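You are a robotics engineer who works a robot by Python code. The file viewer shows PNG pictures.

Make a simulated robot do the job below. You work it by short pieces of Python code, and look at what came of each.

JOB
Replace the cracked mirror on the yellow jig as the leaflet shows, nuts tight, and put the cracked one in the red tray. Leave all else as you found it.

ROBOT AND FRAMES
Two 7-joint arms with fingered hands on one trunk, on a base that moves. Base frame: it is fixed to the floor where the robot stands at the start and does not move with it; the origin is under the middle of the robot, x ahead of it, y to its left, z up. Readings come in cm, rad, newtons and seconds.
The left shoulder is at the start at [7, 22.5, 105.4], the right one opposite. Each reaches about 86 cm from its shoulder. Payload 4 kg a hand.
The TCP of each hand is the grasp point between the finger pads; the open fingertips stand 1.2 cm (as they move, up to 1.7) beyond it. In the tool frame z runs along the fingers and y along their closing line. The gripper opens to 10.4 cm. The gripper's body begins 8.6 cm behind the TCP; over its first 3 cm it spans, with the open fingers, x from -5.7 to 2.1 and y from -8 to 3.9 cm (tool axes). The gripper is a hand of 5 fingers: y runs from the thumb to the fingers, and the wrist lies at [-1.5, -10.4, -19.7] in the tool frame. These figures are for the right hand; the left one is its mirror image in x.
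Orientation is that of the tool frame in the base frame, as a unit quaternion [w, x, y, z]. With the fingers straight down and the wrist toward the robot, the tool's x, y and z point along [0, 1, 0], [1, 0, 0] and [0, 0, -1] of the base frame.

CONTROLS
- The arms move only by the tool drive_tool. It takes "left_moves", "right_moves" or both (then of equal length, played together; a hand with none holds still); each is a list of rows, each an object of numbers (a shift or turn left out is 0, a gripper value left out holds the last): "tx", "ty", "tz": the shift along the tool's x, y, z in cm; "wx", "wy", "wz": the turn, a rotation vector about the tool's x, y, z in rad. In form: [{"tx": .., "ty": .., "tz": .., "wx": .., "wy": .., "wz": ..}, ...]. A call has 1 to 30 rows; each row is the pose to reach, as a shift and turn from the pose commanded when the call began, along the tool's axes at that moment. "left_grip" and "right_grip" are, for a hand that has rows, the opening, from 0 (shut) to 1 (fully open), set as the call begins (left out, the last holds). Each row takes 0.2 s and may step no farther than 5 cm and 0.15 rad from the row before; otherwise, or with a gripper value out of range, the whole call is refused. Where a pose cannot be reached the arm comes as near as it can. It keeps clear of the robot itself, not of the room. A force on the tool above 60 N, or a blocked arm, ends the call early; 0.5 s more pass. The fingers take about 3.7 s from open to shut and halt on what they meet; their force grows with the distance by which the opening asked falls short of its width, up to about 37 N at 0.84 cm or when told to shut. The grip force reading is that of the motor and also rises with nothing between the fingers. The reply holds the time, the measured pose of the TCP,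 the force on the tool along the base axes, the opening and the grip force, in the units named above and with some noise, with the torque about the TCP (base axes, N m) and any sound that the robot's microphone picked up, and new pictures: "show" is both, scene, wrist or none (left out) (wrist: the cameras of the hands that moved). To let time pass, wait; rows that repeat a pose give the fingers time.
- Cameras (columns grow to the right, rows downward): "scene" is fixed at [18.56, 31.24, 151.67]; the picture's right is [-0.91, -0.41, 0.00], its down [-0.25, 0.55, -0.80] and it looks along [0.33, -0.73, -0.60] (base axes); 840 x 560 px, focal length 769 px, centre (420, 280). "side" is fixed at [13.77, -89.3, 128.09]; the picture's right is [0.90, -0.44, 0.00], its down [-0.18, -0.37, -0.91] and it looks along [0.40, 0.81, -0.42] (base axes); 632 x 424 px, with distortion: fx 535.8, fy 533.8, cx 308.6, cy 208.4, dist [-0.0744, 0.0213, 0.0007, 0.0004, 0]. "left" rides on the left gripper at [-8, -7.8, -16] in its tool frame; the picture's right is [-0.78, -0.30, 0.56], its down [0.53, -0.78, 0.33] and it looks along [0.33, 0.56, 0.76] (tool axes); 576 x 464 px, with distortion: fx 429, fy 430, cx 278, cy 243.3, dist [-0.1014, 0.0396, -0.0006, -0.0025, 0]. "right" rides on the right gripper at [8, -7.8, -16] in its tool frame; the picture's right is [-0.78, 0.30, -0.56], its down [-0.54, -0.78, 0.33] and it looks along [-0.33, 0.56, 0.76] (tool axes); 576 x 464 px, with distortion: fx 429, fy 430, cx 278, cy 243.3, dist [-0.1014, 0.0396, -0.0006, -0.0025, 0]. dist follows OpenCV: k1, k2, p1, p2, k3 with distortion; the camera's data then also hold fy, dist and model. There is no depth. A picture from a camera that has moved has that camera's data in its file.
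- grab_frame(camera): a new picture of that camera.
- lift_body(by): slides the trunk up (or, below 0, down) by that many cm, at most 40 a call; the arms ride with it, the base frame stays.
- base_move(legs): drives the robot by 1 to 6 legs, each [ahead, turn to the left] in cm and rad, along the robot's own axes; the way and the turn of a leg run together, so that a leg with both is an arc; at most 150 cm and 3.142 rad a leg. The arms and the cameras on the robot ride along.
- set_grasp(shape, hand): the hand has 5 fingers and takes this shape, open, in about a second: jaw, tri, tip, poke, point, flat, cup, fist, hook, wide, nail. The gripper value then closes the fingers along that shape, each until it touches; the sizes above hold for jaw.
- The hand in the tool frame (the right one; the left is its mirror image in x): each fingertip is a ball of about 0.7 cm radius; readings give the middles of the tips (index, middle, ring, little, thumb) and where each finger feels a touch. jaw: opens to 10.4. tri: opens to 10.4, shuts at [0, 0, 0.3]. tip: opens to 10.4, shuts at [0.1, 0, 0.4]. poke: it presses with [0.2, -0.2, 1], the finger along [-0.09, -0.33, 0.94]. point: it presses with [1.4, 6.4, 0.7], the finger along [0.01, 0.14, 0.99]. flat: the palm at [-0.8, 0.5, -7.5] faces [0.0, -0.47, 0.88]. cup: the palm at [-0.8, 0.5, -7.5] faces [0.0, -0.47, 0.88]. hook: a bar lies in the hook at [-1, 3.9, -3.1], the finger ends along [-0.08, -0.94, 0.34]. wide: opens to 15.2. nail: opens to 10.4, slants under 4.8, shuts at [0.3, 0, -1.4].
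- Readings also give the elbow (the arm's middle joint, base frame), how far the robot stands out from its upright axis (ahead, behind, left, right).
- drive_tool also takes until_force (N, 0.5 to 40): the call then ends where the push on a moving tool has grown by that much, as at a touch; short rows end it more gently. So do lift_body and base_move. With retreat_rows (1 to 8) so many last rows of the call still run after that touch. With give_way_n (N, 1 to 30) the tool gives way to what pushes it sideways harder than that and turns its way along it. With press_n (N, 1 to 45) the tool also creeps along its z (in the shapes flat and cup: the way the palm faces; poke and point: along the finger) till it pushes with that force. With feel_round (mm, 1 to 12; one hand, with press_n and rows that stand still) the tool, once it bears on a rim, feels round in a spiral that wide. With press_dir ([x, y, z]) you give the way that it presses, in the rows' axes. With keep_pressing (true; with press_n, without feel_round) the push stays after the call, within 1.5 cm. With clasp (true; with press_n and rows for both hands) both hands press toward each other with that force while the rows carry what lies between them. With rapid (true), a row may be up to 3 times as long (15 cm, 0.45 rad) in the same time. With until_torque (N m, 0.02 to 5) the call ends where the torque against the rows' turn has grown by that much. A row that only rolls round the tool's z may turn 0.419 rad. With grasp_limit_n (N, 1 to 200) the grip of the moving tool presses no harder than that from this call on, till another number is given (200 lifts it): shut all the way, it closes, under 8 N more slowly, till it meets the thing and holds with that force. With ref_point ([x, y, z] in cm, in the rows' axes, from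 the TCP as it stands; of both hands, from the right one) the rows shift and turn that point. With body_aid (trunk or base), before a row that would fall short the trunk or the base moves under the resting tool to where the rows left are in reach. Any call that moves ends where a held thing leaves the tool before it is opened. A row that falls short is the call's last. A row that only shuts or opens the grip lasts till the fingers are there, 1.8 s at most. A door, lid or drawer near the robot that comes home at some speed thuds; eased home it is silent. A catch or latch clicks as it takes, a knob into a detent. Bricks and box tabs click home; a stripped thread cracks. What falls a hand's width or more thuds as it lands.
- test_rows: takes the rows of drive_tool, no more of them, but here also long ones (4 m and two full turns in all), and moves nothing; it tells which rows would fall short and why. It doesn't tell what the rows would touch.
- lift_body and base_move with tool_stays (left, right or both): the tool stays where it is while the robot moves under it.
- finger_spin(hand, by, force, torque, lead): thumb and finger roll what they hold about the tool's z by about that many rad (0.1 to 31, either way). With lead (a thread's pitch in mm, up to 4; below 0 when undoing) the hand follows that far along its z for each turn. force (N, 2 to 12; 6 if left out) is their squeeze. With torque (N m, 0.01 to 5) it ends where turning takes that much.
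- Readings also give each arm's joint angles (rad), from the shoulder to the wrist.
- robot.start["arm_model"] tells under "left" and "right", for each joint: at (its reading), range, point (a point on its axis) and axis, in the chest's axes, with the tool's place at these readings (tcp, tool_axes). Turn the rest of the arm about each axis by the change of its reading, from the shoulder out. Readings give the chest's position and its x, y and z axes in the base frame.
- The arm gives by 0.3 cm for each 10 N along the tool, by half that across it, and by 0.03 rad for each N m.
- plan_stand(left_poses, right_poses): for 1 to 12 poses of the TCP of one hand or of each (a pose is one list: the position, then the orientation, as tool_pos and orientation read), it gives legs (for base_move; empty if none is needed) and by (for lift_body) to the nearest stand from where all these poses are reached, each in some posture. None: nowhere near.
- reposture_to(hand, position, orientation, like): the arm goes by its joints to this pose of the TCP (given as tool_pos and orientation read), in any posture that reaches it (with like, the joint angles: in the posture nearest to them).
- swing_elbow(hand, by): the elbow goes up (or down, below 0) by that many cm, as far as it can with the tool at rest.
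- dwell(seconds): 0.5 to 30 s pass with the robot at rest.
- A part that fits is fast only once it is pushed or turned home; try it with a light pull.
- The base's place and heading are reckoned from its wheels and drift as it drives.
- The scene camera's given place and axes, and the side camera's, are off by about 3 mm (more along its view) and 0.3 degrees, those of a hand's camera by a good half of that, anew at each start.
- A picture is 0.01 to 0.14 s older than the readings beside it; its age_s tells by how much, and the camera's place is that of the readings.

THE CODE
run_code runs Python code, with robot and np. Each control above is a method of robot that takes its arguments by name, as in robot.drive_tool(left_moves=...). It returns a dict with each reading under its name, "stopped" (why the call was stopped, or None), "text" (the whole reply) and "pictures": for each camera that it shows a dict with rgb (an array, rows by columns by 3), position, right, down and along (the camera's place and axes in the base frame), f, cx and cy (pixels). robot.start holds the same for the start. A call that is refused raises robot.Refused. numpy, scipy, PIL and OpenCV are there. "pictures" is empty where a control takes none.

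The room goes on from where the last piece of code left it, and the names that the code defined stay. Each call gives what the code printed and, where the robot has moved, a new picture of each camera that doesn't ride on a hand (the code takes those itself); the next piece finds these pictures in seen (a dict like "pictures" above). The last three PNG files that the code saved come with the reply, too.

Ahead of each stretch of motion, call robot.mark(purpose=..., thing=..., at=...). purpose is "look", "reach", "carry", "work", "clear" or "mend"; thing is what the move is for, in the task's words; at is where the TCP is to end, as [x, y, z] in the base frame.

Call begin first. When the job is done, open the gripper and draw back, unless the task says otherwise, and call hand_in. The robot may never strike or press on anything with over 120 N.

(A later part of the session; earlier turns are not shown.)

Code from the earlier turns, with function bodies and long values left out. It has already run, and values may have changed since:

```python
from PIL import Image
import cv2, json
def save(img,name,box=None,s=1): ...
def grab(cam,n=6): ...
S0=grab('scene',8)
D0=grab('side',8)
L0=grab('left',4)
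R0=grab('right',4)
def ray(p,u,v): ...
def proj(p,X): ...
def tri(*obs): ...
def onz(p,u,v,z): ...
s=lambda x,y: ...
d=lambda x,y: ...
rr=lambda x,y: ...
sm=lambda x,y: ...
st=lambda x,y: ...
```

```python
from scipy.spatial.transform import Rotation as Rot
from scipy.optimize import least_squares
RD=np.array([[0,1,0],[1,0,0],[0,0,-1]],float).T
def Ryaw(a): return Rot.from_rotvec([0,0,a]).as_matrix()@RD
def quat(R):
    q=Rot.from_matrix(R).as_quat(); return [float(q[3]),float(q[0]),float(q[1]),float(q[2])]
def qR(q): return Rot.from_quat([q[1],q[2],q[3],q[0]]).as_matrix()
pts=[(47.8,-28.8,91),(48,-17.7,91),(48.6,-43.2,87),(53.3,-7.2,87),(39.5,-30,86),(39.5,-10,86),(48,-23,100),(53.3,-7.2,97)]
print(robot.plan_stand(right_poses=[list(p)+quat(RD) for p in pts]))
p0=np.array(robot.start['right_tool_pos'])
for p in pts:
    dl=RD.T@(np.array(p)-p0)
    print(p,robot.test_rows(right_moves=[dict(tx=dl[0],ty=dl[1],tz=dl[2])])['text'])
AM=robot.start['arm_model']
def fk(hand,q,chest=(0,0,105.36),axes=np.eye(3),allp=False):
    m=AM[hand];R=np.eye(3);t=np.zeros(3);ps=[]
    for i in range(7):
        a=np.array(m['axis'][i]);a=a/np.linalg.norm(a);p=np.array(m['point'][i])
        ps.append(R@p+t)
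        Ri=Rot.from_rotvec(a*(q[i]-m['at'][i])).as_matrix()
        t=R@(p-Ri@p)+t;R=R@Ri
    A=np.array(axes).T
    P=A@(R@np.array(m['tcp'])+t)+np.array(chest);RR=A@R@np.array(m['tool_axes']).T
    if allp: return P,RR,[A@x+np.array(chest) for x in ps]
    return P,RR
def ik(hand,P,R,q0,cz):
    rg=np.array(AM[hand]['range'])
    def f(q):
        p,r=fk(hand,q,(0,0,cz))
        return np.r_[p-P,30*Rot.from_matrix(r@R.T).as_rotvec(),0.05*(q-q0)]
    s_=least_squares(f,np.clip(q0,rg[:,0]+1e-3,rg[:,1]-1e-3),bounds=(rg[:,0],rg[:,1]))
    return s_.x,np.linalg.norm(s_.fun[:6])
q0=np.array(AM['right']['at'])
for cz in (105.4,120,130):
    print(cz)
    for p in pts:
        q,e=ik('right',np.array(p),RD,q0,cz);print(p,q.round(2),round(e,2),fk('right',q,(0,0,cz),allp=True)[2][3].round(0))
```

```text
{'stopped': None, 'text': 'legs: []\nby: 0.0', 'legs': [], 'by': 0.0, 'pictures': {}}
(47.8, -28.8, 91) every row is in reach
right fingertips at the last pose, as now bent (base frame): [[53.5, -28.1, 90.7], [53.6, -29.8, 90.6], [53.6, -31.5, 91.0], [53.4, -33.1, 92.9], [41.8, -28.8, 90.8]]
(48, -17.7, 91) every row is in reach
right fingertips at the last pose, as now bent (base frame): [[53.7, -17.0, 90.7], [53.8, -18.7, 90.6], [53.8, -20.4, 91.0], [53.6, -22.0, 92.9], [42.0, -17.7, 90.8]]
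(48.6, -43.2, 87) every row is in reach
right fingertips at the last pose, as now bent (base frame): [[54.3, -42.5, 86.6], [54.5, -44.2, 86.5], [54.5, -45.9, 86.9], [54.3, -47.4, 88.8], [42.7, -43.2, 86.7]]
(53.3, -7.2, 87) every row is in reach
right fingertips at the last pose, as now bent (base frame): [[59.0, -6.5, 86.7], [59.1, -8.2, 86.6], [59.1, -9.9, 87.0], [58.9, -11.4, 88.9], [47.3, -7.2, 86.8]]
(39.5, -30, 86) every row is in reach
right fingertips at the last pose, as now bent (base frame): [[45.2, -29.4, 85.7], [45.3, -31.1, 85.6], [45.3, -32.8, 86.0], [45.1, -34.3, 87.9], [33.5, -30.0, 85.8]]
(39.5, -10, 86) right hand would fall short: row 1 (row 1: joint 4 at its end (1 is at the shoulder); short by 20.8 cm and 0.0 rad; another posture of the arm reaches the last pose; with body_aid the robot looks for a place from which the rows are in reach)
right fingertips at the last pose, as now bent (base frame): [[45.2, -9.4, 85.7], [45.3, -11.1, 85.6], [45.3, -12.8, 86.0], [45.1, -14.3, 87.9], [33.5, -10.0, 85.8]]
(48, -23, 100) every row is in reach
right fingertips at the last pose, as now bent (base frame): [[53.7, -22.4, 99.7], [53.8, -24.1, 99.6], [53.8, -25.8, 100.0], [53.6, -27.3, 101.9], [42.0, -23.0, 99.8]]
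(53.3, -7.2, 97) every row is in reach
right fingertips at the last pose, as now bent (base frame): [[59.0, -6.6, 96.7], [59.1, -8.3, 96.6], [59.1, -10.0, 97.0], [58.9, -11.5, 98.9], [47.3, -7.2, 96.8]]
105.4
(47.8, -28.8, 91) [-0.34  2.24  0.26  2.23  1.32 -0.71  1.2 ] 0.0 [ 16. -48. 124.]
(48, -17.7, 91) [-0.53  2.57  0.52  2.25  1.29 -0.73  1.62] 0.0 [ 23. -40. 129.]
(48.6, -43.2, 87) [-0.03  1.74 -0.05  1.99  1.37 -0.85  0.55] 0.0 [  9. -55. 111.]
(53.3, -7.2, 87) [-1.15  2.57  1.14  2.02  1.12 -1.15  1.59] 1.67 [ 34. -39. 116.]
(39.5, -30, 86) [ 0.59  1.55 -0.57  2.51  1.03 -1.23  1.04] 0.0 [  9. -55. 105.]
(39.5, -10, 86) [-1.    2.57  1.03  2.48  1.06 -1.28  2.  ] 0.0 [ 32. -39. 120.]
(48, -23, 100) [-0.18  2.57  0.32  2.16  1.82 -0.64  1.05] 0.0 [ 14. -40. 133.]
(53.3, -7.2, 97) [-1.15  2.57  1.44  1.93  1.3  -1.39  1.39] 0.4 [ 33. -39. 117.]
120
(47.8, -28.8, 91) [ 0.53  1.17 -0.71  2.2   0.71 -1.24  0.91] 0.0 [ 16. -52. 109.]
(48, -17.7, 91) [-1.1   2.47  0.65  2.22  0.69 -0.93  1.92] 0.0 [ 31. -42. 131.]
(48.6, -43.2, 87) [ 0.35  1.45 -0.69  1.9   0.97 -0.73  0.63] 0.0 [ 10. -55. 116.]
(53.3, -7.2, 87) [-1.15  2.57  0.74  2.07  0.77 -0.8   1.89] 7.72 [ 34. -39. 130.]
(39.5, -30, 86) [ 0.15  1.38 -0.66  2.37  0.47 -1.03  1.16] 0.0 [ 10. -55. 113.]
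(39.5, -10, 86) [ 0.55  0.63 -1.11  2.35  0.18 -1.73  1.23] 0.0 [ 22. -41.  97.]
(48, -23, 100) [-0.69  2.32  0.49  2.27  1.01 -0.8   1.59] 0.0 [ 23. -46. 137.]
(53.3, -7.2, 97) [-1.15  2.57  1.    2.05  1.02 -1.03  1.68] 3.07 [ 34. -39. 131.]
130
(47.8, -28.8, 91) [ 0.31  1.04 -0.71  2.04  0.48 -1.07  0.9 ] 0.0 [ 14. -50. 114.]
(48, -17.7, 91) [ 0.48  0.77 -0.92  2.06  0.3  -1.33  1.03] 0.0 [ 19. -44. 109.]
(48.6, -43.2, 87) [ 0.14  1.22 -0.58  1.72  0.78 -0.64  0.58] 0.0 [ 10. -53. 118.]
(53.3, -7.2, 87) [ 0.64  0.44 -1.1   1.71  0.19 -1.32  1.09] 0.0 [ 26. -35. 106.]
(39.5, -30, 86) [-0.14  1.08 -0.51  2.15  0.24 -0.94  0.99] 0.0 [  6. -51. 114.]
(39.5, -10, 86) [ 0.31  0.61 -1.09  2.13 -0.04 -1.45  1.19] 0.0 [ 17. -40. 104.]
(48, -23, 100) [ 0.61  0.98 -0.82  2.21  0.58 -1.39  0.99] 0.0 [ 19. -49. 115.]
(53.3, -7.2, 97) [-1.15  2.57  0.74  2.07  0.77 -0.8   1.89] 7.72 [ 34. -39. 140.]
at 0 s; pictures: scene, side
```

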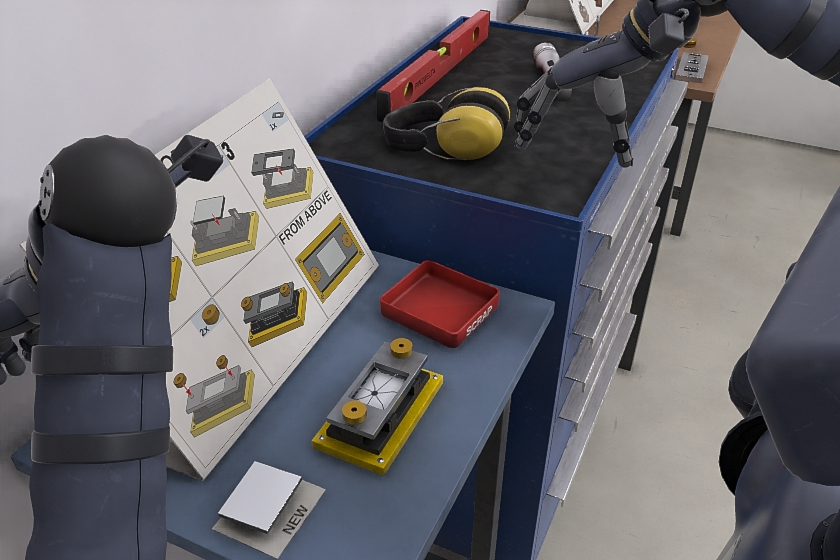

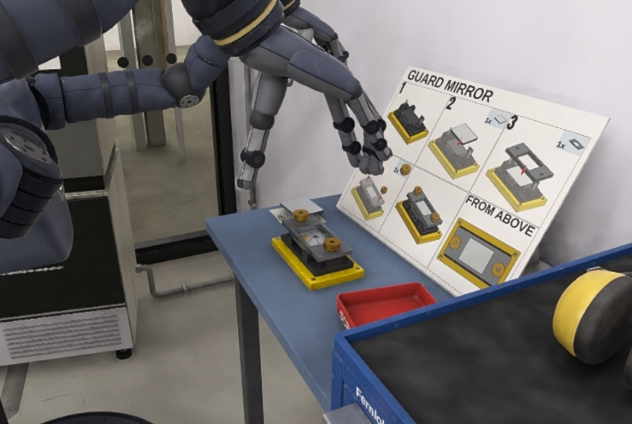

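```python
LAST=dict(robot.start)
def upd(r,show=True):
    global LAST
    LAST=r
    if show:
        R=qR(r['right_orientation']); rv=Rot.from_matrix(R@RD.T).as_rotvec()
        print('t',r['t'],'stop',r['stopped'],'pos',r['right_tool_pos'],'rot',rv.round(3),'F',r['right_force'],'T',r['right_ft_torque'],'w',r['right_gripper_width'],'gf',r['right_grasp_force'])
        known=('t:','left_','right_tool_pos','right_orientation','right_force:','right_ft_torque','right_gripper_width','right_grasp_force','right_shape','trunk','robot x','stands','chest','right_elbow')
        for ln in r['text'].split('\n'):
            if not ln.startswith(known): print('   ',ln)
    return r
def cur(): return np.array(LAST['right_tool_pos'],float),qR(LAST['right_orientation'])
def path_rows(wps,R1=None,v=14.,rad=3.,nmin=2,hold=0,P0=None):
    p0,R0=cur()
    if P0 is not None: p0=np.array(P0,float)
    W=[p0]+[np.array(w,float) for w in wps]
    pts=[W[0]]
    for i in range(1,len(W)-1):
        a,b,c=W[i-1],W[i],W[i+1]
        r1=min(rad,np.linalg.norm(b-a)/2);r2=min(rad,np.linalg.norm(c-b)/2)
        A=b+(a-b)/np.linalg.norm(a-b)*r1;C=b+(c-b)/np.linalg.norm(c-b)*r2
        for t in np.linspace(0,1,12): pts.append((1-t)**2*A+2*t*(1-t)*b+t*t*C)
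    pts.append(W[-1]);pts=np.array(pts)
    sl=np.r_[0,np.cumsum(np.linalg.norm(np.diff(pts,axis=0),axis=1)+1e-9)]
    rv=np.zeros(3) if R1 is None else Rot.from_matrix(R0.T@R1).as_rotvec()
    n=int(min(30-hold,max(nmin,np.ceil(sl[-1]/v/0.2),np.ceil(np.linalg.norm(rv)/0.085))))
    rows=[]
    for k in range(1,n+1):
        u=k/n;u=u*u*(3-2*u)
        p=np.array([np.interp(u*sl[-1],sl,pts[:,j]) for j in range(3)])
        dl=R0.T@(p-p0);w=rv*u
        rows.append(dict(tx=float(dl[0]),ty=float(dl[1]),tz=float(dl[2]),wx=float(w[0]),wy=float(w[1]),wz=float(w[2])))
    return rows+[rows[-1]]*hold
def go(wps,R1=None,w=None,v=14.,rad=3.,nmin=2,hold=0,test=True,**kw):
    rows=path_rows(wps,R1,v,rad,nmin,hold)
    if test:
        t=robot.test_rows(right_moves=rows)['text']
        if not t.startswith('every row'): print(t); raise RuntimeError('reach')
    if w is not None: kw['right_grip']=float(w/10.4)
    return upd(robot.drive_tool(right_moves=rows,**kw))
def rel(*ds,**kw):
    p,_=cur(); return go([p+np.array(d_,float) for d_ in ds],**kw)
def tips():
    p,R=cur(); return (p+np.array(LAST['right_fingertips'])@R.T).round(2)
VIEWS={}
def view(name,n=5):
    ps=[robot.grab_frame(camera='right')['pictures']['right'] for i in range(n)]
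    q=dict(ps[-1]); q['f32']=np.mean([p['rgb'].astype(float) for p in ps],0); q['rgb']=q['f32'].astype(np.uint8)
    for k in ('position','right','down','along'): q[k]=np.mean([p[k] for p in ps],0)
    q['possd']=np.std([p['position'] for p in ps],0)
    q['state']={k:v for k,v in LAST.items() if k not in('pictures',)}
    VIEWS[name]=q; return q
robot.mark(purpose='reach',thing='left nut',at=[48,-17.7,91.2])
r=upd(robot.lift_body(by=20,tool_stays='right'))
print(r['text'])
r=upd(robot.set_grasp(shape='tip',hand='right'))
r=go([(44.5,-25.5,102)],RD,w=4.6)
V=view('v1'); print(V['position'],V['possd'])
save(V['rgb'],'a.png',None,2)
```

```text
t 3.5 stop None pos [34.58, -47.22, 110.76] rot [ 0.001 -0.001  0.   ] F [-0.2, 0.2, -0.6] T [0.01, 0.04, 0.01] w 10.37 gf 0.1
    right_fingertips: [[0.56, 5.78, 0.34], [-1.1, 5.99, 0.41], [-2.74, 5.88, 0.05], [-4.22, 5.7, -1.92], [-0.03, -5.92, 0.16]]
    right_joint angles: [0.974, 2.161, -1.047, 2.234, 1.712, -0.745, 0.195]
t: 3.5
left_tool_pos: [61.12, 2.07, 128.46]
left_orientation: [0.0, 0.707, 0.708, 0.0]
left_force: [0.7, 0.0, -0.6]
left_ft_torque: [0.01, 0.0, -0.01]
left_gripper_width: 10.4
left_grasp_force: 0.1
left_shape: jaw
left_fingertips: [[-0.57, 5.8, 0.29], [1.11, 5.9, 0.41], [2.74, 5.97, 0.02], [4.2, 5.74, -1.93], [0.01, -5.85, 0.16]]
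left_joint angles: [1.532, 0.03, -0.688, 1.337, 0.593, -2.009, 0.74]
left_elbow: [40.1, 22.11, 125.76]
right_tool_pos: [34.58, -47.22, 110.76]
right_orientation: [0.0, 0.707, 0.707, 0.001]
right_force: [-0.2, 0.2, -0.6]
right_ft_torque: [0.01, 0.04, 0.01]
right_gripper_width: 10.37
right_grasp_force: 0.1
right_shape: jaw
right_fingertips: [[0.56, 5.78, 0.34], [-1.1, 5.99, 0.41], [-2.74, 5.88, 0.05], [-4.22, 5.7, -1.92], [-0.03, -5.92, 0.16]]
right_joint angles: [0.974, 2.161, -1.047, 2.234, 1.712, -0.745, 0.195]
right_elbow: [-6.8, -50.89, 135.44]
trunk travel left (down, up): [-74.9, 19.1]
robot x, y, heading: [0.15, -0.31, -0.002]
stands out: [68.7, 27.0, 30.8, 57.9]
chest position: [0.04, -0.01, 125.38]
chest axes: [[1.0, 0.0, -0.0001], [0.0, 1.0, 0.0002], [0.0001, -0.0002, 1.0]]
t 4.4 stop None pos [34.47, -47.27, 110.75] rot [ 0.001 -0.001  0.   ] F [0.0, 0.6, 0.1] T [0.0, 0.0, 0.01] w 10.32 gf 0.1
    right_fingertips: [[0.11, 5.79, 0.28], [-0.99, -0.3, -4.55], [-2.5, -0.78, -5.1], [-3.63, -0.88, -5.53], [-0.03, -5.92, 0.16]]
    right_joint angles: [0.974, 2.161, -1.045, 2.234, 1.714, -0.747, 0.195]
t 6.8 stop None pos [44.7, -25.39, 102.01] rot [ 0.001 -0.001  0.   ] F [0.1, 0.1, -0.1] T [0.02, -0.03, -0.01] w 4.7 gf 0.0
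    right_fingertips: [[0.11, 2.97, 0.39], [-0.82, -0.42, -4.76], [-2.5, -0.67, -5.41], [-3.58, -0.96, -6.21], [-0.04, -3.16, 0.21]]
    right_joint angles: [0.826, 1.206, -0.888, 2.37, 0.817, -1.403, 1.066]
    right joints allow a turn about the tool's z of: [1.745, -4.014]
[ 36.9  -17.48 117.92] [0. 0. 0.]
at 7 s; pictures: scene, side, a.png
```

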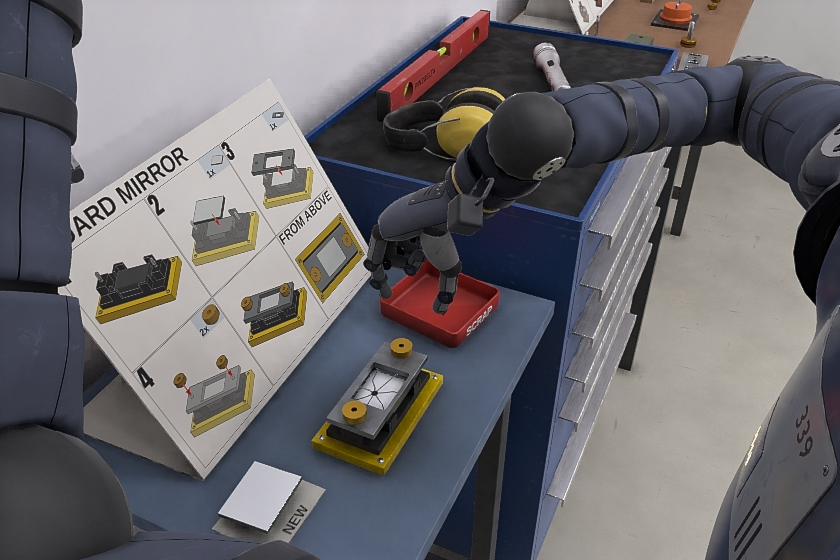

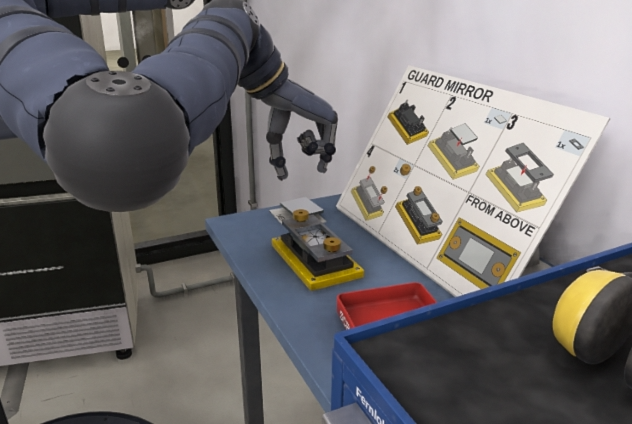

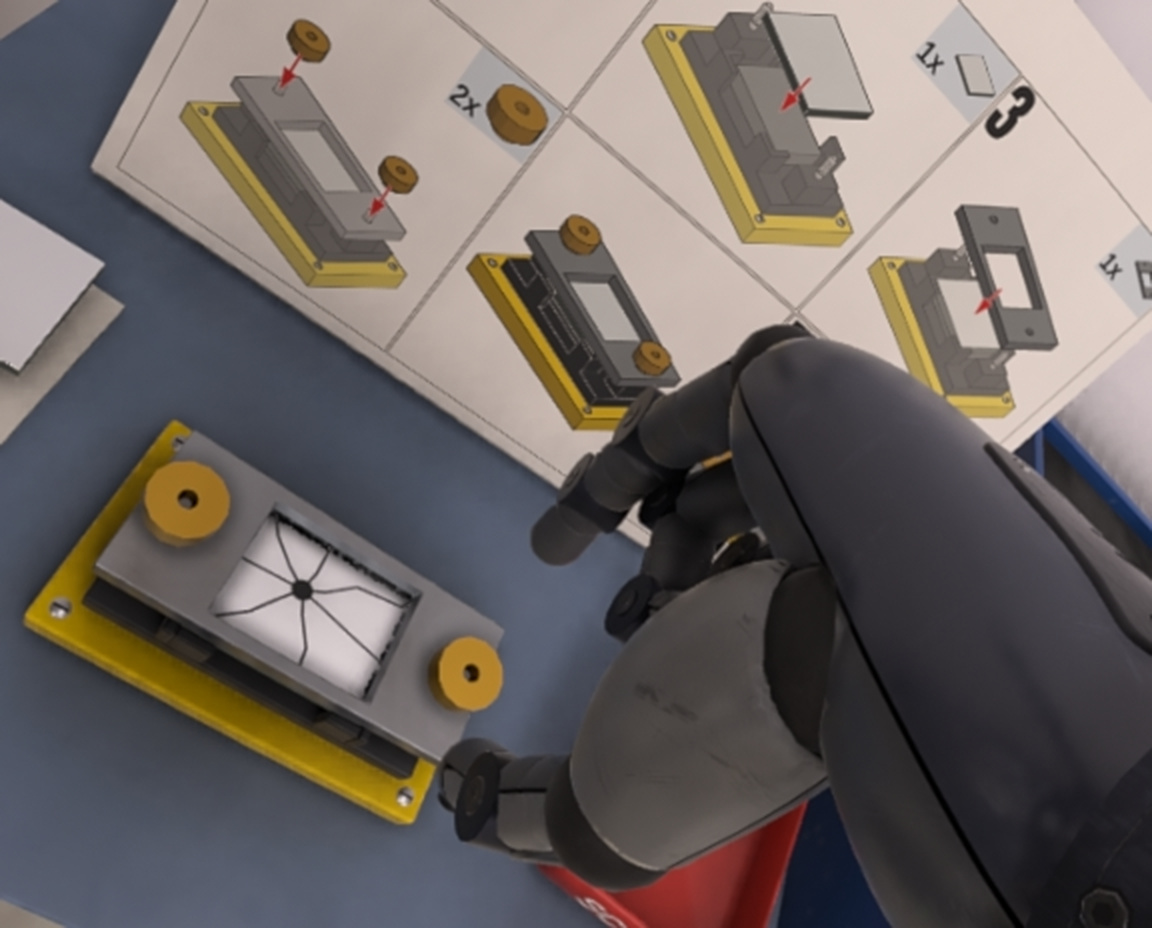

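```python
V1=VIEWS['v1']
v1=lambda x,y:(V1,x/2,y/2)
print('nutR',tri(v1(471,673),rr(44,251)),tri(v1(471,673),d(693,509)),tri(v1(471,673),s(668,153)))
print('nutL',tri(v1(187,499),d(411,247)),tri(v1(187,499),s(385,538)))
print('screw nR',tri(v1(404,797),rr(9,380)),tri(v1(404,797),d(525,849)))
print('screw nL',tri(v1(59,608),d(201,482)))
print('new farR',tri(v1(104,264),d(617,217)))
def overlay(p,name,pts=(),lines=(),box=None,sc=2,circ=()):
    im=Image.fromarray(p['rgb'])
    if box is None: box=(0,0,im.width,im.height)
    im=im.crop(box); im=np.array(im.resize((int(im.width*sc),int(im.height*sc)),Image.BICUBIC))
    f=lambda X:((proj(p,X)-np.array(box[:2]))*sc-0.5)
    for X in pts:
        q=f(X)[0];cv2.drawMarker(im,(int(round(q[0])),int(round(q[1]))),(0,255,0),cv2.MARKER_CROSS,12,1)
    for L in lines:
        L=np.array(L,float);LL=np.vstack([np.linspace(L[i],L[i+1],8) for i in range(len(L)-1)])
        cv2.polylines(im,[np.round(f(LL)*16).astype(np.int32)],False,(0,255,255),1,cv2.LINE_AA,4)
    for X,rad in circ:
        X=np.array(X);dv=X-p['position'];dv/=np.linalg.norm(dv);a=np.cross(dv,[0,0,1.]);a/=np.linalg.norm(a);b=np.cross(dv,a)
        L=[X+rad*(a*np.cos(t)+b*np.sin(t)) for t in np.linspace(0,6.2832,40)]
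        cv2.polylines(im,[np.round(f(L)*16).astype(np.int32)],False,(255,0,255),1,cv2.LINE_AA,4)
    Image.fromarray(im).save(name)
T=tips()
overlay(V1,'a.png',pts=[T[0],T[4]],circ=[(T[0],.7),(T[4],.7)],box=(180,220,340,440),sc=5)
save(V1['rgb'],'b.png',(0,195,270,425),5)
overlay(seen['side'],'c.png',pts=[T[0],T[4]],circ=[(T[0],.7),(T[4],.7)],box=(250,110,360,200),sc=8)
```

```text
nutR (array([ 47.51, -28.67,  91.37]), [0.02, 0.02]) (array([ 47.62, -28.79,  91.09]), [0.01, 0.01]) (array([ 47.29, -28.18,  92.52]), [0.23, 0.23])
nutL (array([ 47.9 , -17.61,  91.08]), [0.01, 0.01]) (array([ 47.8 , -17.58,  91.92]), [0.24, 0.24])
screw nR (array([ 43.77, -29.97,  86.58]), [0.01, 0.01]) (array([ 43.88, -30.09,  86.35]), [0.06, 0.06])
screw nL (array([ 44.24, -16.13,  86.4 ]), [0.04, 0.04])
new farR (array([ 56.02, -10.29,  87.  ]), [0.05, 0.05])
at 7 s; pictures: a.png, b.png, c.png
```

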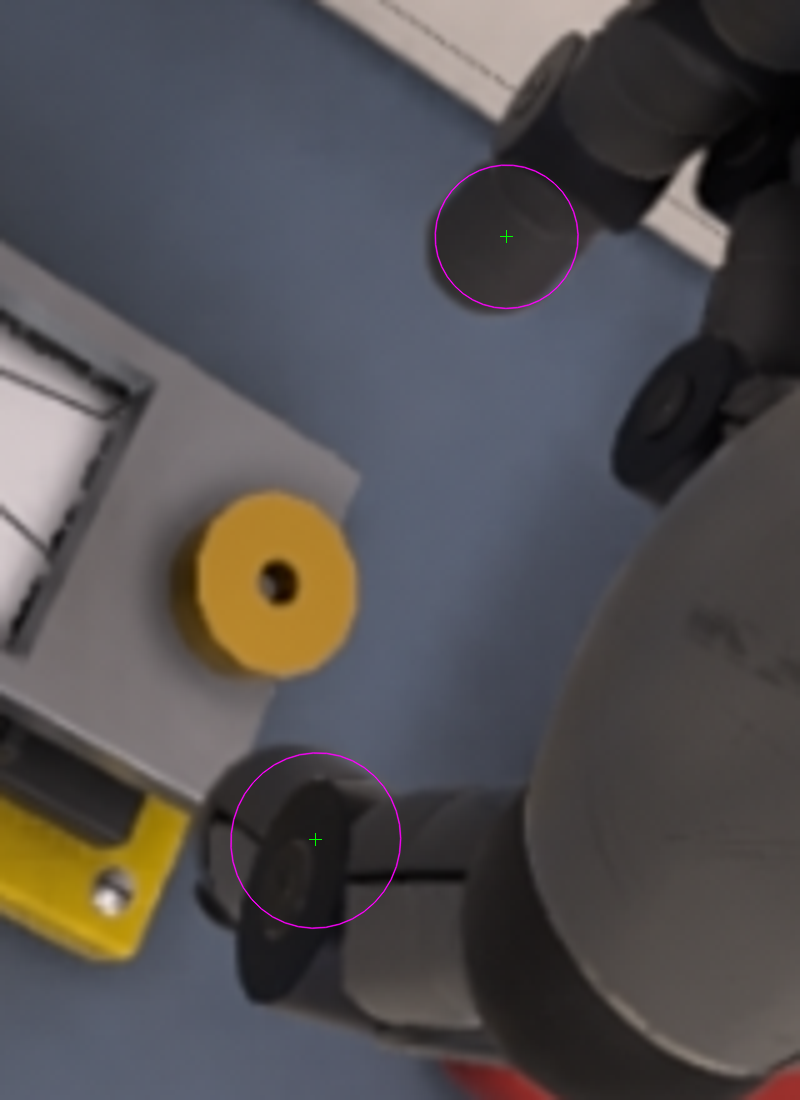

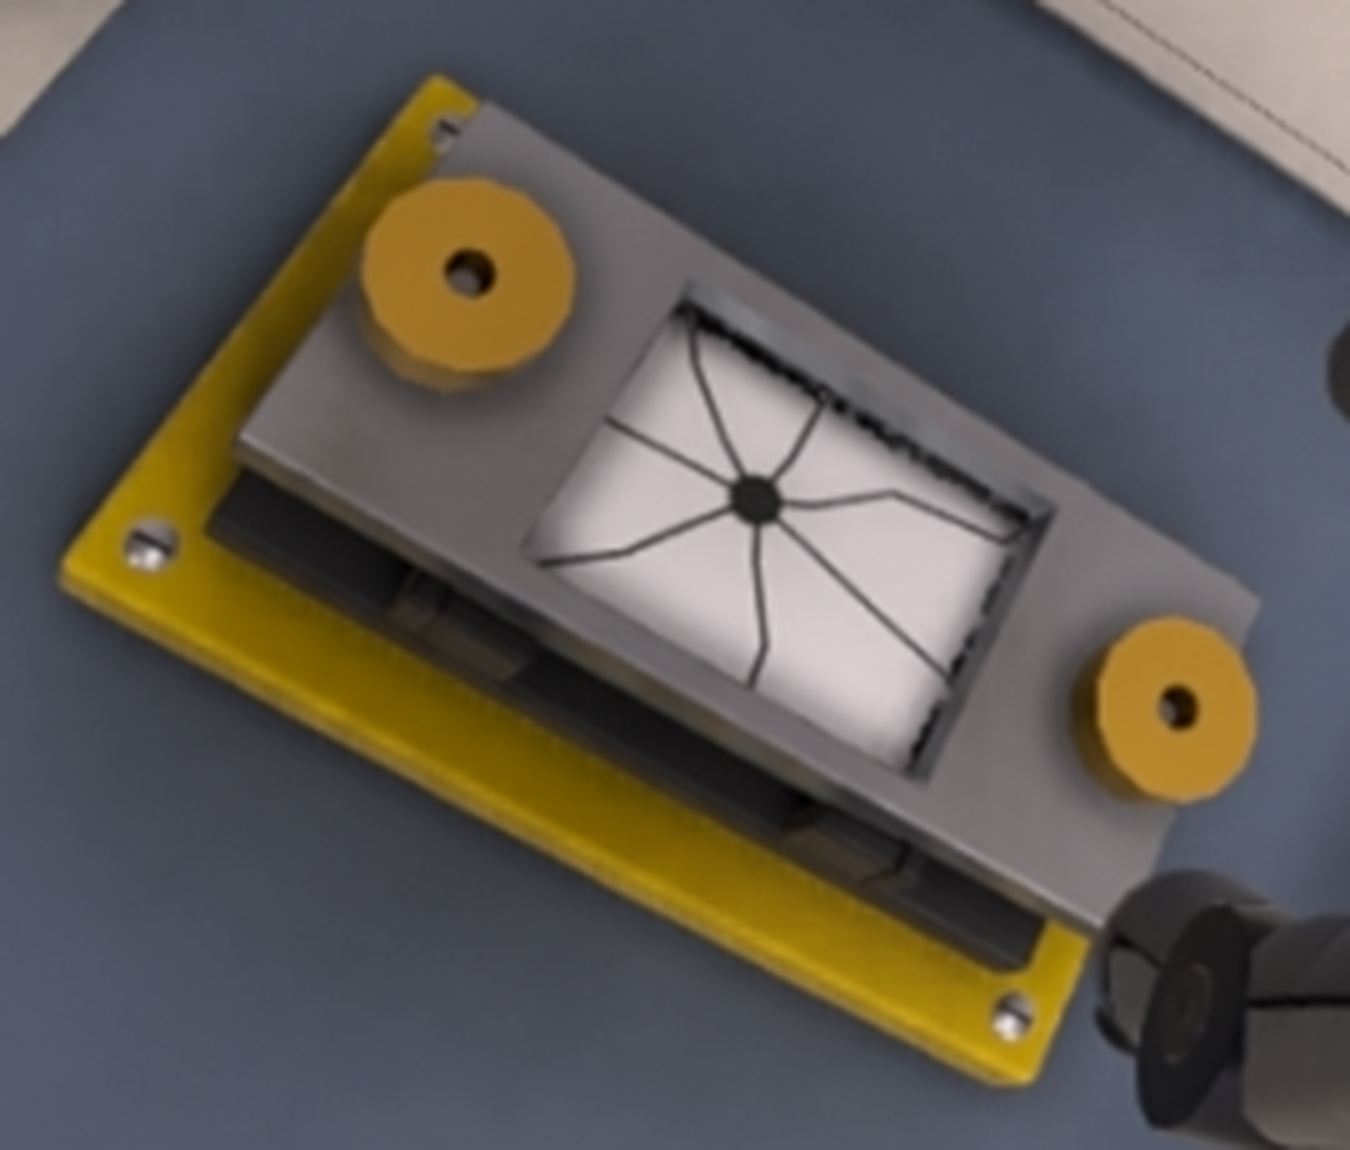

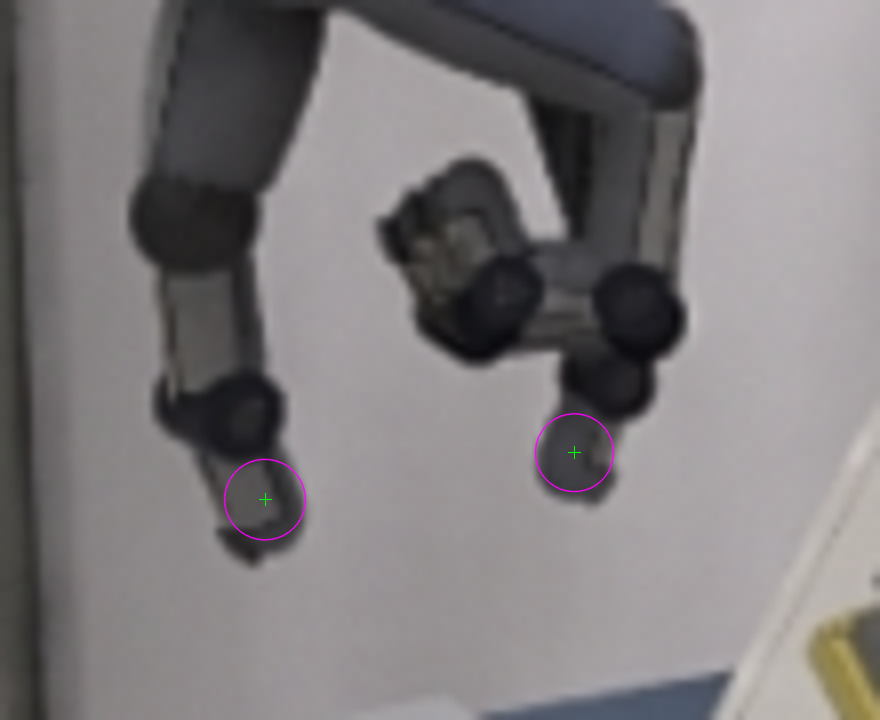

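```python
CMD=[np.array([44.62,-25.43,102.02]),RD.copy()]
def meas(): return np.array(LAST['right_tool_pos'],float),qR(LAST['right_orientation'])
def cur(): return CMD[0].copy(),CMD[1].copy()
def tips():
    p,R=meas(); return (p+np.array(LAST['right_fingertips'])@R.T).round(2)
def go(wps,R1=None,w=None,v=14.,rad=3.,nmin=2,hold=0,test=True,**kw):
    rows=path_rows(wps,R1,v,rad,nmin,hold)
    if test:
        t=robot.test_rows(right_moves=rows)['text']
        if not t.startswith('every row'): print(t); raise RuntimeError('reach')
    if w is not None: kw['right_grip']=float(w/10.4)
    r=upd(robot.drive_tool(right_moves=rows,**kw))
    CMD[0]=np.array(wps[-1],float)
    if R1 is not None: CMD[1]=R1.copy()
    if r['stopped'] or 'press_n' in kw:
        m=meas()[0]
        CMD[0][2]=m[2]
        if np.linalg.norm(m[:2]-CMD[0][:2])>0.25: CMD[0]=m
    print('   meas-cmd',(meas()[0]-CMD[0]).round(2))
    return r
r=go([(47.9,-17.7,98),(47.9,-17.7,93.8)],rad=4)
V2=view('v2');T=tips()
overlay(V2,'a.png',pts=[T[0],T[4],(47.85,-17.63,91.2),(47.57,-28.72,91.2)],circ=[(T[0],.7),(T[4],.8)],box=(120,200,440,464),sc=4)
save(V2['rgb'],'b.png',None,2)
```

```text
t 8.2 stop None pos [47.91, -17.62, 93.67] rot [0. 0. 0.] F [-0.4, -0.2, -0.4] T [-0.02, -0.01, -0.02] w 4.7 gf 0.1
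    right_fingertips: [[0.11, 2.97, 0.39], [-0.82, -0.42, -4.76], [-2.5, -0.67, -5.41], [-3.58, -0.96, -6.21], [-0.04, -3.16, 0.21]]
    right_joint angles: [0.756, 0.864, -1.056, 2.19, 0.492, -1.452, 1.138]
    right joints allow a turn about the tool's z of: [0.698, -4.014]
   meas-cmd [ 0.01  0.08 -0.13]
at 8 s; pictures: scene, side, a.png, b.png
```

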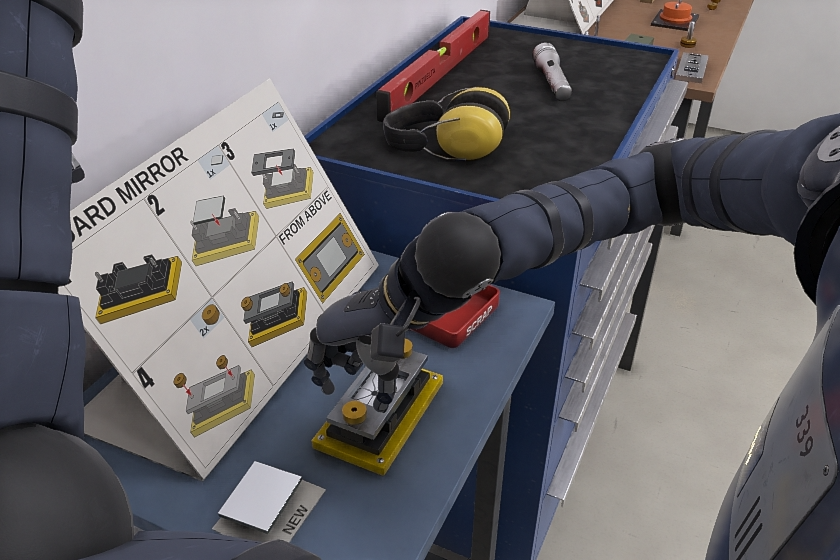

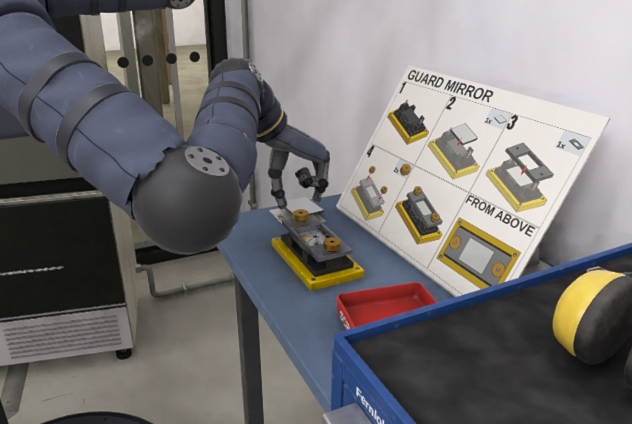

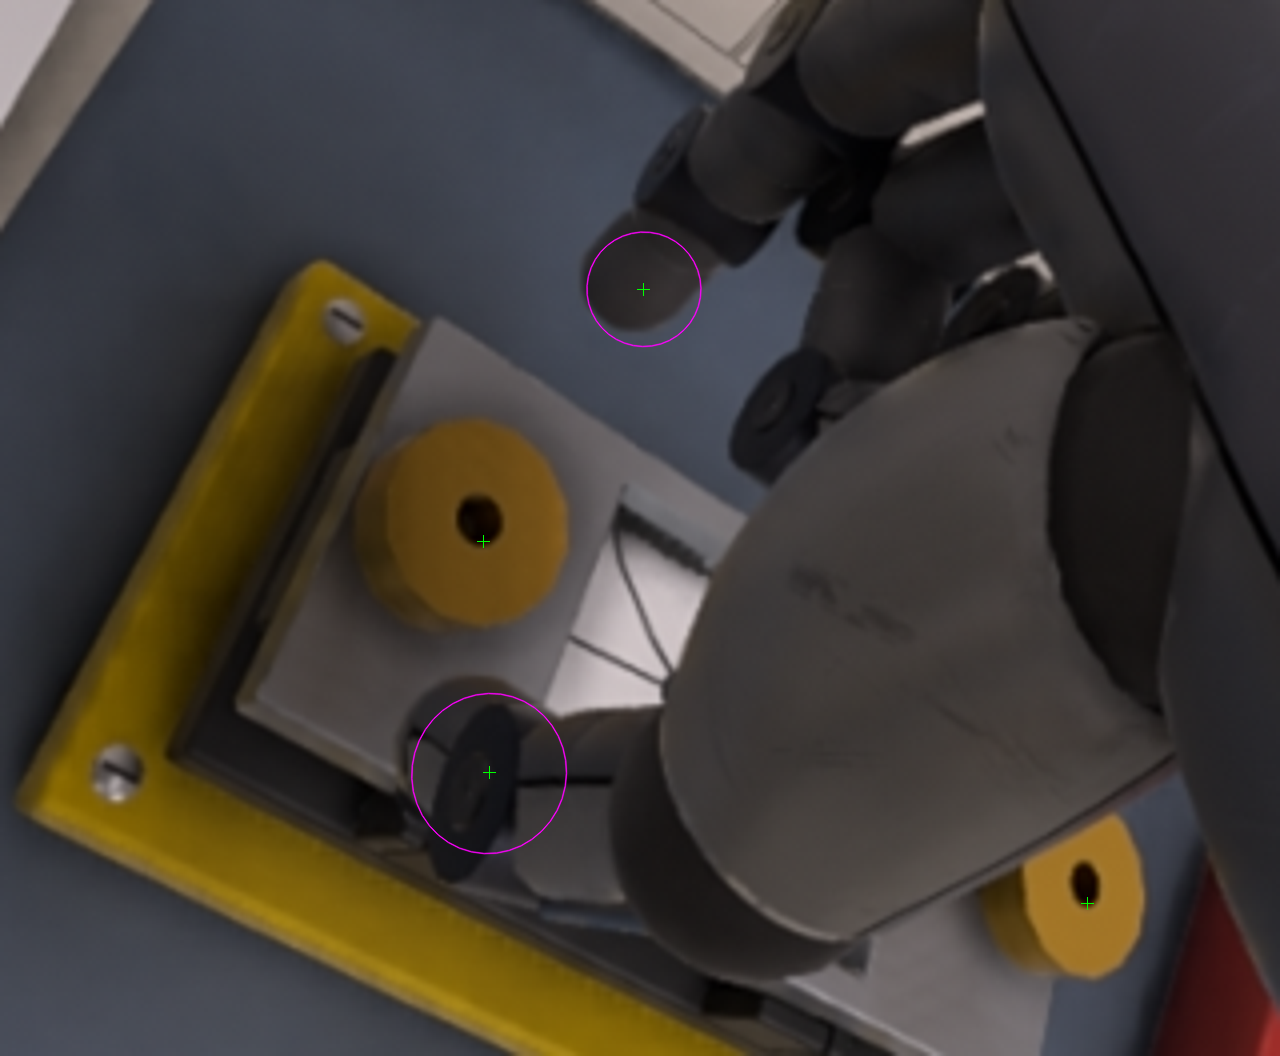

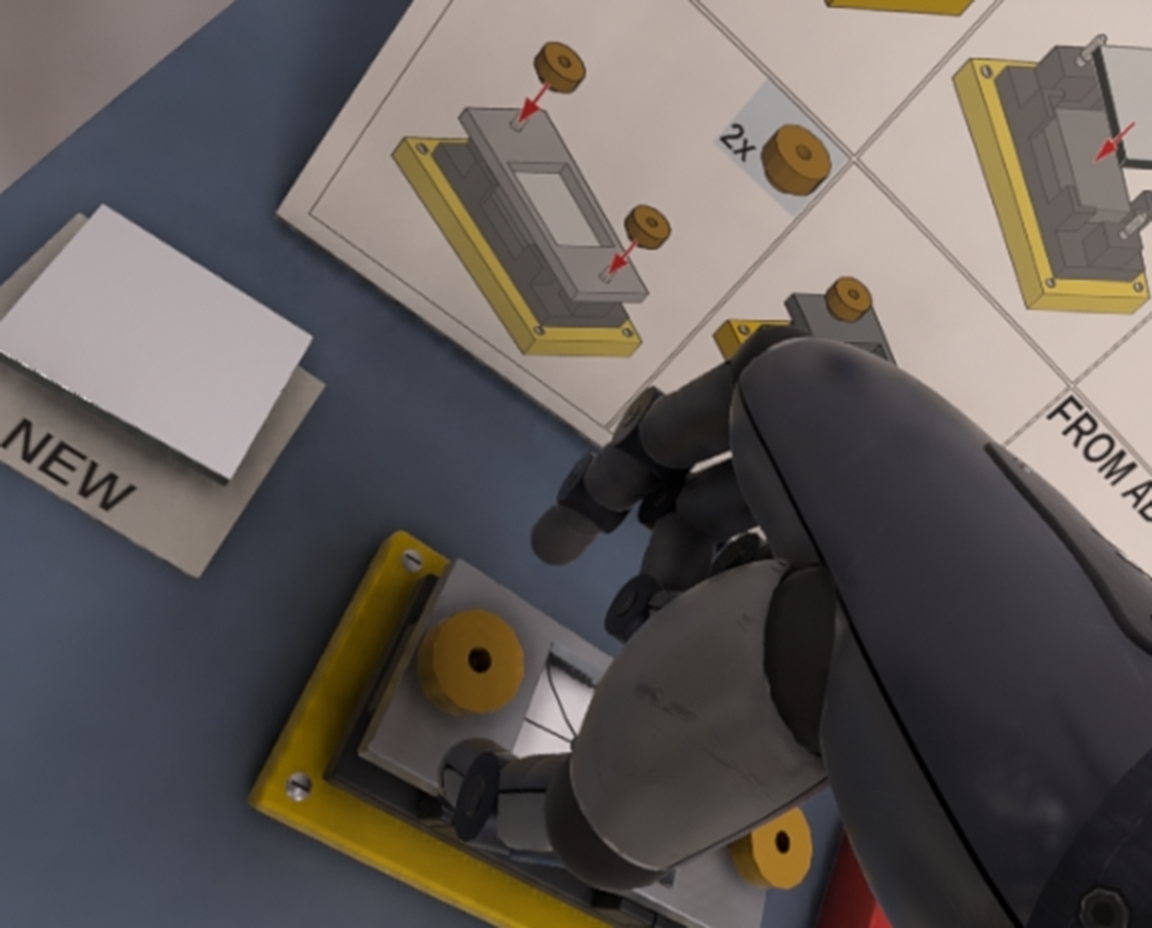

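```python
for V in (R0,V1,V2): print(V['position'],V['right'],V['down'],V['along'])
Aax=np.mean([[V['right'],V['down'],V['along']] for V in (R0,V1,V2,robot.start['pictures']['right'])],0)
U,_,Vt=np.linalg.svd(Aax@RD); CAX=U@Vt   # rows: cam axes in the tool frame
CP=np.array([8,-7.8,-16.]); print(CAX.round(4))
def handcam(V,P,R,e=np.zeros(6)):
    q=dict(V);A=(CAX@Rot.from_rotvec(e[3:]).as_matrix().T)@R.T
    q['position']=np.array(P)+R@(CP+e[:3]);q['right'],q['down'],q['along']=A;return q
def fixcam(V,e):
    q=dict(V);A=np.array([V['right'],V['down'],V['along']])@Rot.from_rotvec(e[3:]).as_matrix().T
    q['position']=np.array(V['position'])+e[:3];q['right'],q['down'],q['along']=A;return q
VIEWS['v0']=R0
POSE={'v0':(np.array([34.55,-47.2,110.83]),RD),'v1':(np.array([44.66,-25.43,101.97]),RD),'v2':((np.array([47.91,-17.62,93.67])+V2['position']-RD@CP+np.array([47.93,-17.7,93.76]))/3,RD)}
print(V2['position']-RD@CP)
OBS=[]
def ob(view,name,x,y,box=(0,0),sc=2.,sd=0.5): OBS.append((view,name,box[0]+x/sc,box[1]+y/sc,sd))
for n,q in dict(nutL=(385,538),nutR=(668,153),sNL=(542,843),sNR=(868,343),sFL=(187,706),fNL=(500,690),fNR=(826,211),fFR=(567,131),fFL=(222,587),crack=(507,440),wFL=(349,461),wFR=(507,251),wNR=(717,320)).items(): ob('scene',n,*q,(290,320),6)
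for n,q in dict(mNL=(508,600),mFL=(162,474),mFR=(418,112),mNR=(746,220),cNL=(580,798),cFL=(118,585),cNR=(915,313)).items(): ob('scene',n,*q,(195,445),7)
for n,q in dict(nutL=(411,247),nutR=(693,509),sNL=(201,482),sNR=(525,849),sFR=(922,750),fNL=(246,318),fNR=(565,660),fFR=(877,578),crack=(541,463),mNL=(227,160),mFL=(463,112),mFR=(617,217),cNL=(128,228),cFR=(645,328)).items(): ob('side',n,*q,(255,185),9)
for n,q in dict(nutR=(44,251),sNR=(9,380),sFR=(108,276),fFR=(104,246),fNR=(22,329),tab=(327,778)).items(): ob('v0',n,*q)
ob('scene','tab',973,313,(360,240),5,1.)
for n,q in dict(nutL=(469,273),nutR=(1178,708),sNL=(150,545),sNR=(1012,1016),fNL=(239,433),fFL=(485,99),fFR=(1261,600),crack=(756,499),wFL=(689,281),wFR=(1057,508),wNR=(929,781)).items(): ob('v1',n,*q,(0,195),5)
for n,q in dict(mFR=(104,264),mNR=(20,369),cFR=(124,306)).items(): ob('v1',n,*q)
for n,q in dict(nutL=(479,521),nutR=(1085,885),sNL=(117,772),sFL=(345,319),fNL=(252,694),fFL=(437,316),wFL=(624,483)).items(): ob('v2',n,*q,(120,200),4)
for n,q in dict(mFR=(313,339),mNR=(229,479),mFL=(104,205),cFR=(325,385),cNR=(198,578),cFL=(79,213)).items(): ob('v2',n,*q)
TOOLOBS=[('hand',None,(0.11,2.97,0.39),180+502/5,220+240/5,1.0),('hand',None,(-0.04,-3.16,0.21),180+303/5,220+842/5,1.5),
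 ('side','v1',(0.11,2.97,0.39),250+574/8,110+460/8,0.7),('side','v1',(-0.04,-3.16,0.21),250+264/8,110+510/8,0.7)]
PT={}
def ba(verbose=True):
    global EH,ES,ED,PT,PV
    names=sorted({o[1] for o in OBS}); vs=sorted(POSE)
    def cams(x):
        c={'scene':fixcam(S0,x[6:12]),'side':fixcam(D0,x[12:18])};pv={}
        for i,v in enumerate(vs):
            e=x[18+6*i:24+6*i];pv[v]=(POSE[v][0]+e[:3],Rot.from_rotvec(e[3:]).as_matrix()@POSE[v][1]);c[v]=handcam(R0,*pv[v],x[:6])
        return c,pv
    n0=18+6*len(vs);c,_=cams(np.zeros(n0))
    X0=[tri(*[(c[o[0]],o[2],o[3]) for o in OBS if o[1]==n])[0] for n in names]
    sd=np.r_[[.17]*3,[.003]*3,[.35]*3,[.005]*3,[.35]*3,[.005]*3,np.tile([.05]*3+[.001]*3,len(vs))]
    def f(x):
        c,pv=cams(x);X=dict(zip(names,x[n0:].reshape(-1,3)));res=[x[:n0]/sd]
        for v in c:
            oo=[o for o in OBS if o[0]==v]
            if oo: res.append(((proj(c[v],[X[o[1]] for o in oo])-np.array([o[2:4] for o in oo]))/np.array([[o[4]] for o in oo])).ravel())
        for cam,v,t,u,w,s_ in TOOLOBS:
            if cam=='hand': res.append((proj(handcam(R0,np.zeros(3),np.eye(3),x[:6]),t)[0]-[u,w])/s_)
            else: res.append((proj(c[cam],pv[v][0]+pv[v][1]@np.array(t))[0]-[u,w])/s_)
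        return np.concatenate(res)
    so=least_squares(f,np.r_[np.zeros(n0),np.ravel(X0)],loss='soft_l1',f_scale=2,x_scale='jac')
    x=so.x;EH,ES,ED=x[:6],x[6:12],x[12:18];PT=dict(zip(names,x[n0:].reshape(-1,3)));PV=cams(x)[1]
    if verbose:
        print('rms',np.sqrt(np.mean(so.fun**2)).round(2),'max',np.abs(so.fun).max().round(1),'EH',EH.round(3),'ES',ES.round(3),'ED',ED.round(3))
        for n in names: print(n,PT[n].round(2))
        print({v:PV[v][0].round(2) for v in vs})
ba()
```

```text
[ 26.68 -39.17 126.94] [ 0.2974 -0.7761  0.556 ] [-0.7761 -0.5357 -0.3326] [ 0.556  -0.3326 -0.7618]
[ 36.9  -17.48 117.92] [ 0.2957 -0.7762  0.5568] [-0.7782 -0.5338 -0.3308] [ 0.554  -0.3355 -0.7619]
[ 40.27  -9.64 109.73] [ 0.2995 -0.7758  0.5554] [-0.7765 -0.5363 -0.3306] [ 0.5543 -0.3323 -0.763 ]
[[-0.7761  0.2975 -0.5561]
 [-0.5354 -0.7768  0.3316]
 [-0.3333  0.5551  0.7621]]
[ 48.07 -17.64  93.73]
rms 0.43 max 1.6 EH [-0.108 -0.044 -0.06  -0.001  0.     0.001] ES [-0.033  0.145 -0.218  0.003  0.001 -0.003] ED [ 0.086 -0.123  0.1    0.001  0.001  0.001]
cFL [56.34 -2.47 85.14]
cFR [ 56.1  -11.44  85.14]
cNL [48.5  -2.26 85.11]
cNR [ 48.34 -11.27  85.1 ]
crack [ 48.09 -22.54  89.01]
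fFL [ 50.77 -16.54  89.83]
fFR [ 50.45 -30.04  89.78]
fNL [ 45.17 -16.36  89.75]
fNR [ 44.75 -29.92  89.75]
mFL [55.89 -3.32 86.89]
mFR [ 56.08 -10.25  87.02]
mNL [50.28 -3.59 86.88]
mNR [ 50.6  -10.49  86.97]
nutL [ 47.92 -17.63  91.22]
nutR [ 47.64 -28.81  91.21]
sFL [ 51.72 -16.37  86.37]
sFR [ 51.28 -30.3   86.45]
sNL [ 44.28 -16.13  86.45]
sNR [ 43.91 -30.1   86.42]
tab [ 35.24 -51.94  84.69]
wFL [ 50.1  -20.13  89.8 ]
wFR [ 50.   -26.41  89.77]
wNR [ 45.49 -26.33  89.77]
{'v0': array([ 34.55, -47.19, 110.83]), 'v1': array([ 44.71, -25.42, 101.99]), 'v2': array([ 47.92, -17.67,  93.71])}
at 8 s; pictures: none, as the robot has not moved
```

```python
NL=np.array([47.94,-17.69,91.15])
r=go([NL],w=3.6,v=3,until_force=4)
def hv(name,P=None,R=None):
    V=view(name)
    if P is None:
        m=meas()[0];c=V['position']-CMD[1]@CP
        P=(m+c+CMD[0]+BIAS)/3 if np.linalg.norm((m+c)/2-CMD[0])<0.25 else (m+c)/2
        print('   cam-cmd',(c-CMD[0]).round(2))
    if R is None: R=CMD[1].copy()
    q=handcam(V,P,R,EH);q['P']=np.array(P);q['R']=R;VIEWS[name]=q;return q
BIAS=np.zeros(3)
def circle(c,r_,n=33): return [np.array(c)+r_*np.array([np.cos(t),np.sin(t),0]) for t in np.linspace(0,2*np.pi,n)]
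V=hv('v3');T=tips()
overlay(V,'a.png',pts=[PT['nutL']],lines=[circle(PT['nutL'],1.3),circle(PT['nutL']-[0,0,1.2],1.3)],box=(180,220,380,420),sc=5)
if not r['stopped']:
    robot.mark(purpose='work',thing='left nut',at=[47.94,-17.69,91.4])
    r=upd(robot.finger_spin(hand='right',by=-12.6,force=10,lead=-1.0))
    CMD[0][2]=meas()[0][2]
    V=hv('v4')
    overlay(V,'b.png',pts=[PT['nutL']],lines=[circle(PT['nutL'],1.3)],box=(180,220,380,420),sc=5)
```

```text
t 9.9 stop None pos [47.77, -17.64, 91.03] rot [ 0.001 -0.001  0.   ] F [-0.2, 0.4, 0.2] T [0.01, -0.03, 0.0] w 3.49 gf 0.1
    right_fingertips: [[0.0, 2.47, 0.42], [-0.82, -0.42, -4.76], [-2.5, -0.67, -5.41], [-3.62, -0.83, -6.09], [-0.01, -2.58, 0.28]]
    right_joint angles: [0.723, 0.864, -1.096, 2.155, 0.436, -1.393, 1.157]
    right joints allow a turn about the tool's z of: [1.745, -4.014]
   meas-cmd [-0.17  0.05 -0.12]
   cam-cmd [-0.05  0.06  0.  ]
t 57.5 stop None pos [48.04, -17.74, 91.27] rot [-1.100e-02 -2.000e-03 -3.099e+00] F [-0.1, 0.0, 0.2] T [0.05, 0.0, -0.01] w 2.86 gf 0.0
    right_mean force: [-0.17, 0.14, -0.06]
    right_fingertips: [[0.0, 2.25, 0.42], [-0.87, -0.39, -4.72], [-2.53, -0.62, -5.68], [-3.6, -0.82, -6.28], [-0.04, -2.3, 0.29]]
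    right_joint angles: [1.185, 0.478, -1.377, 1.267, 1.693, -1.958, -2.342]
    fingers rolled: -12.601
    strokes: 5
   cam-cmd [ 1.618e+01 -1.579e+01  1.000e-02]
at 58 s; pictures: scene, side, a.png, b.png
```

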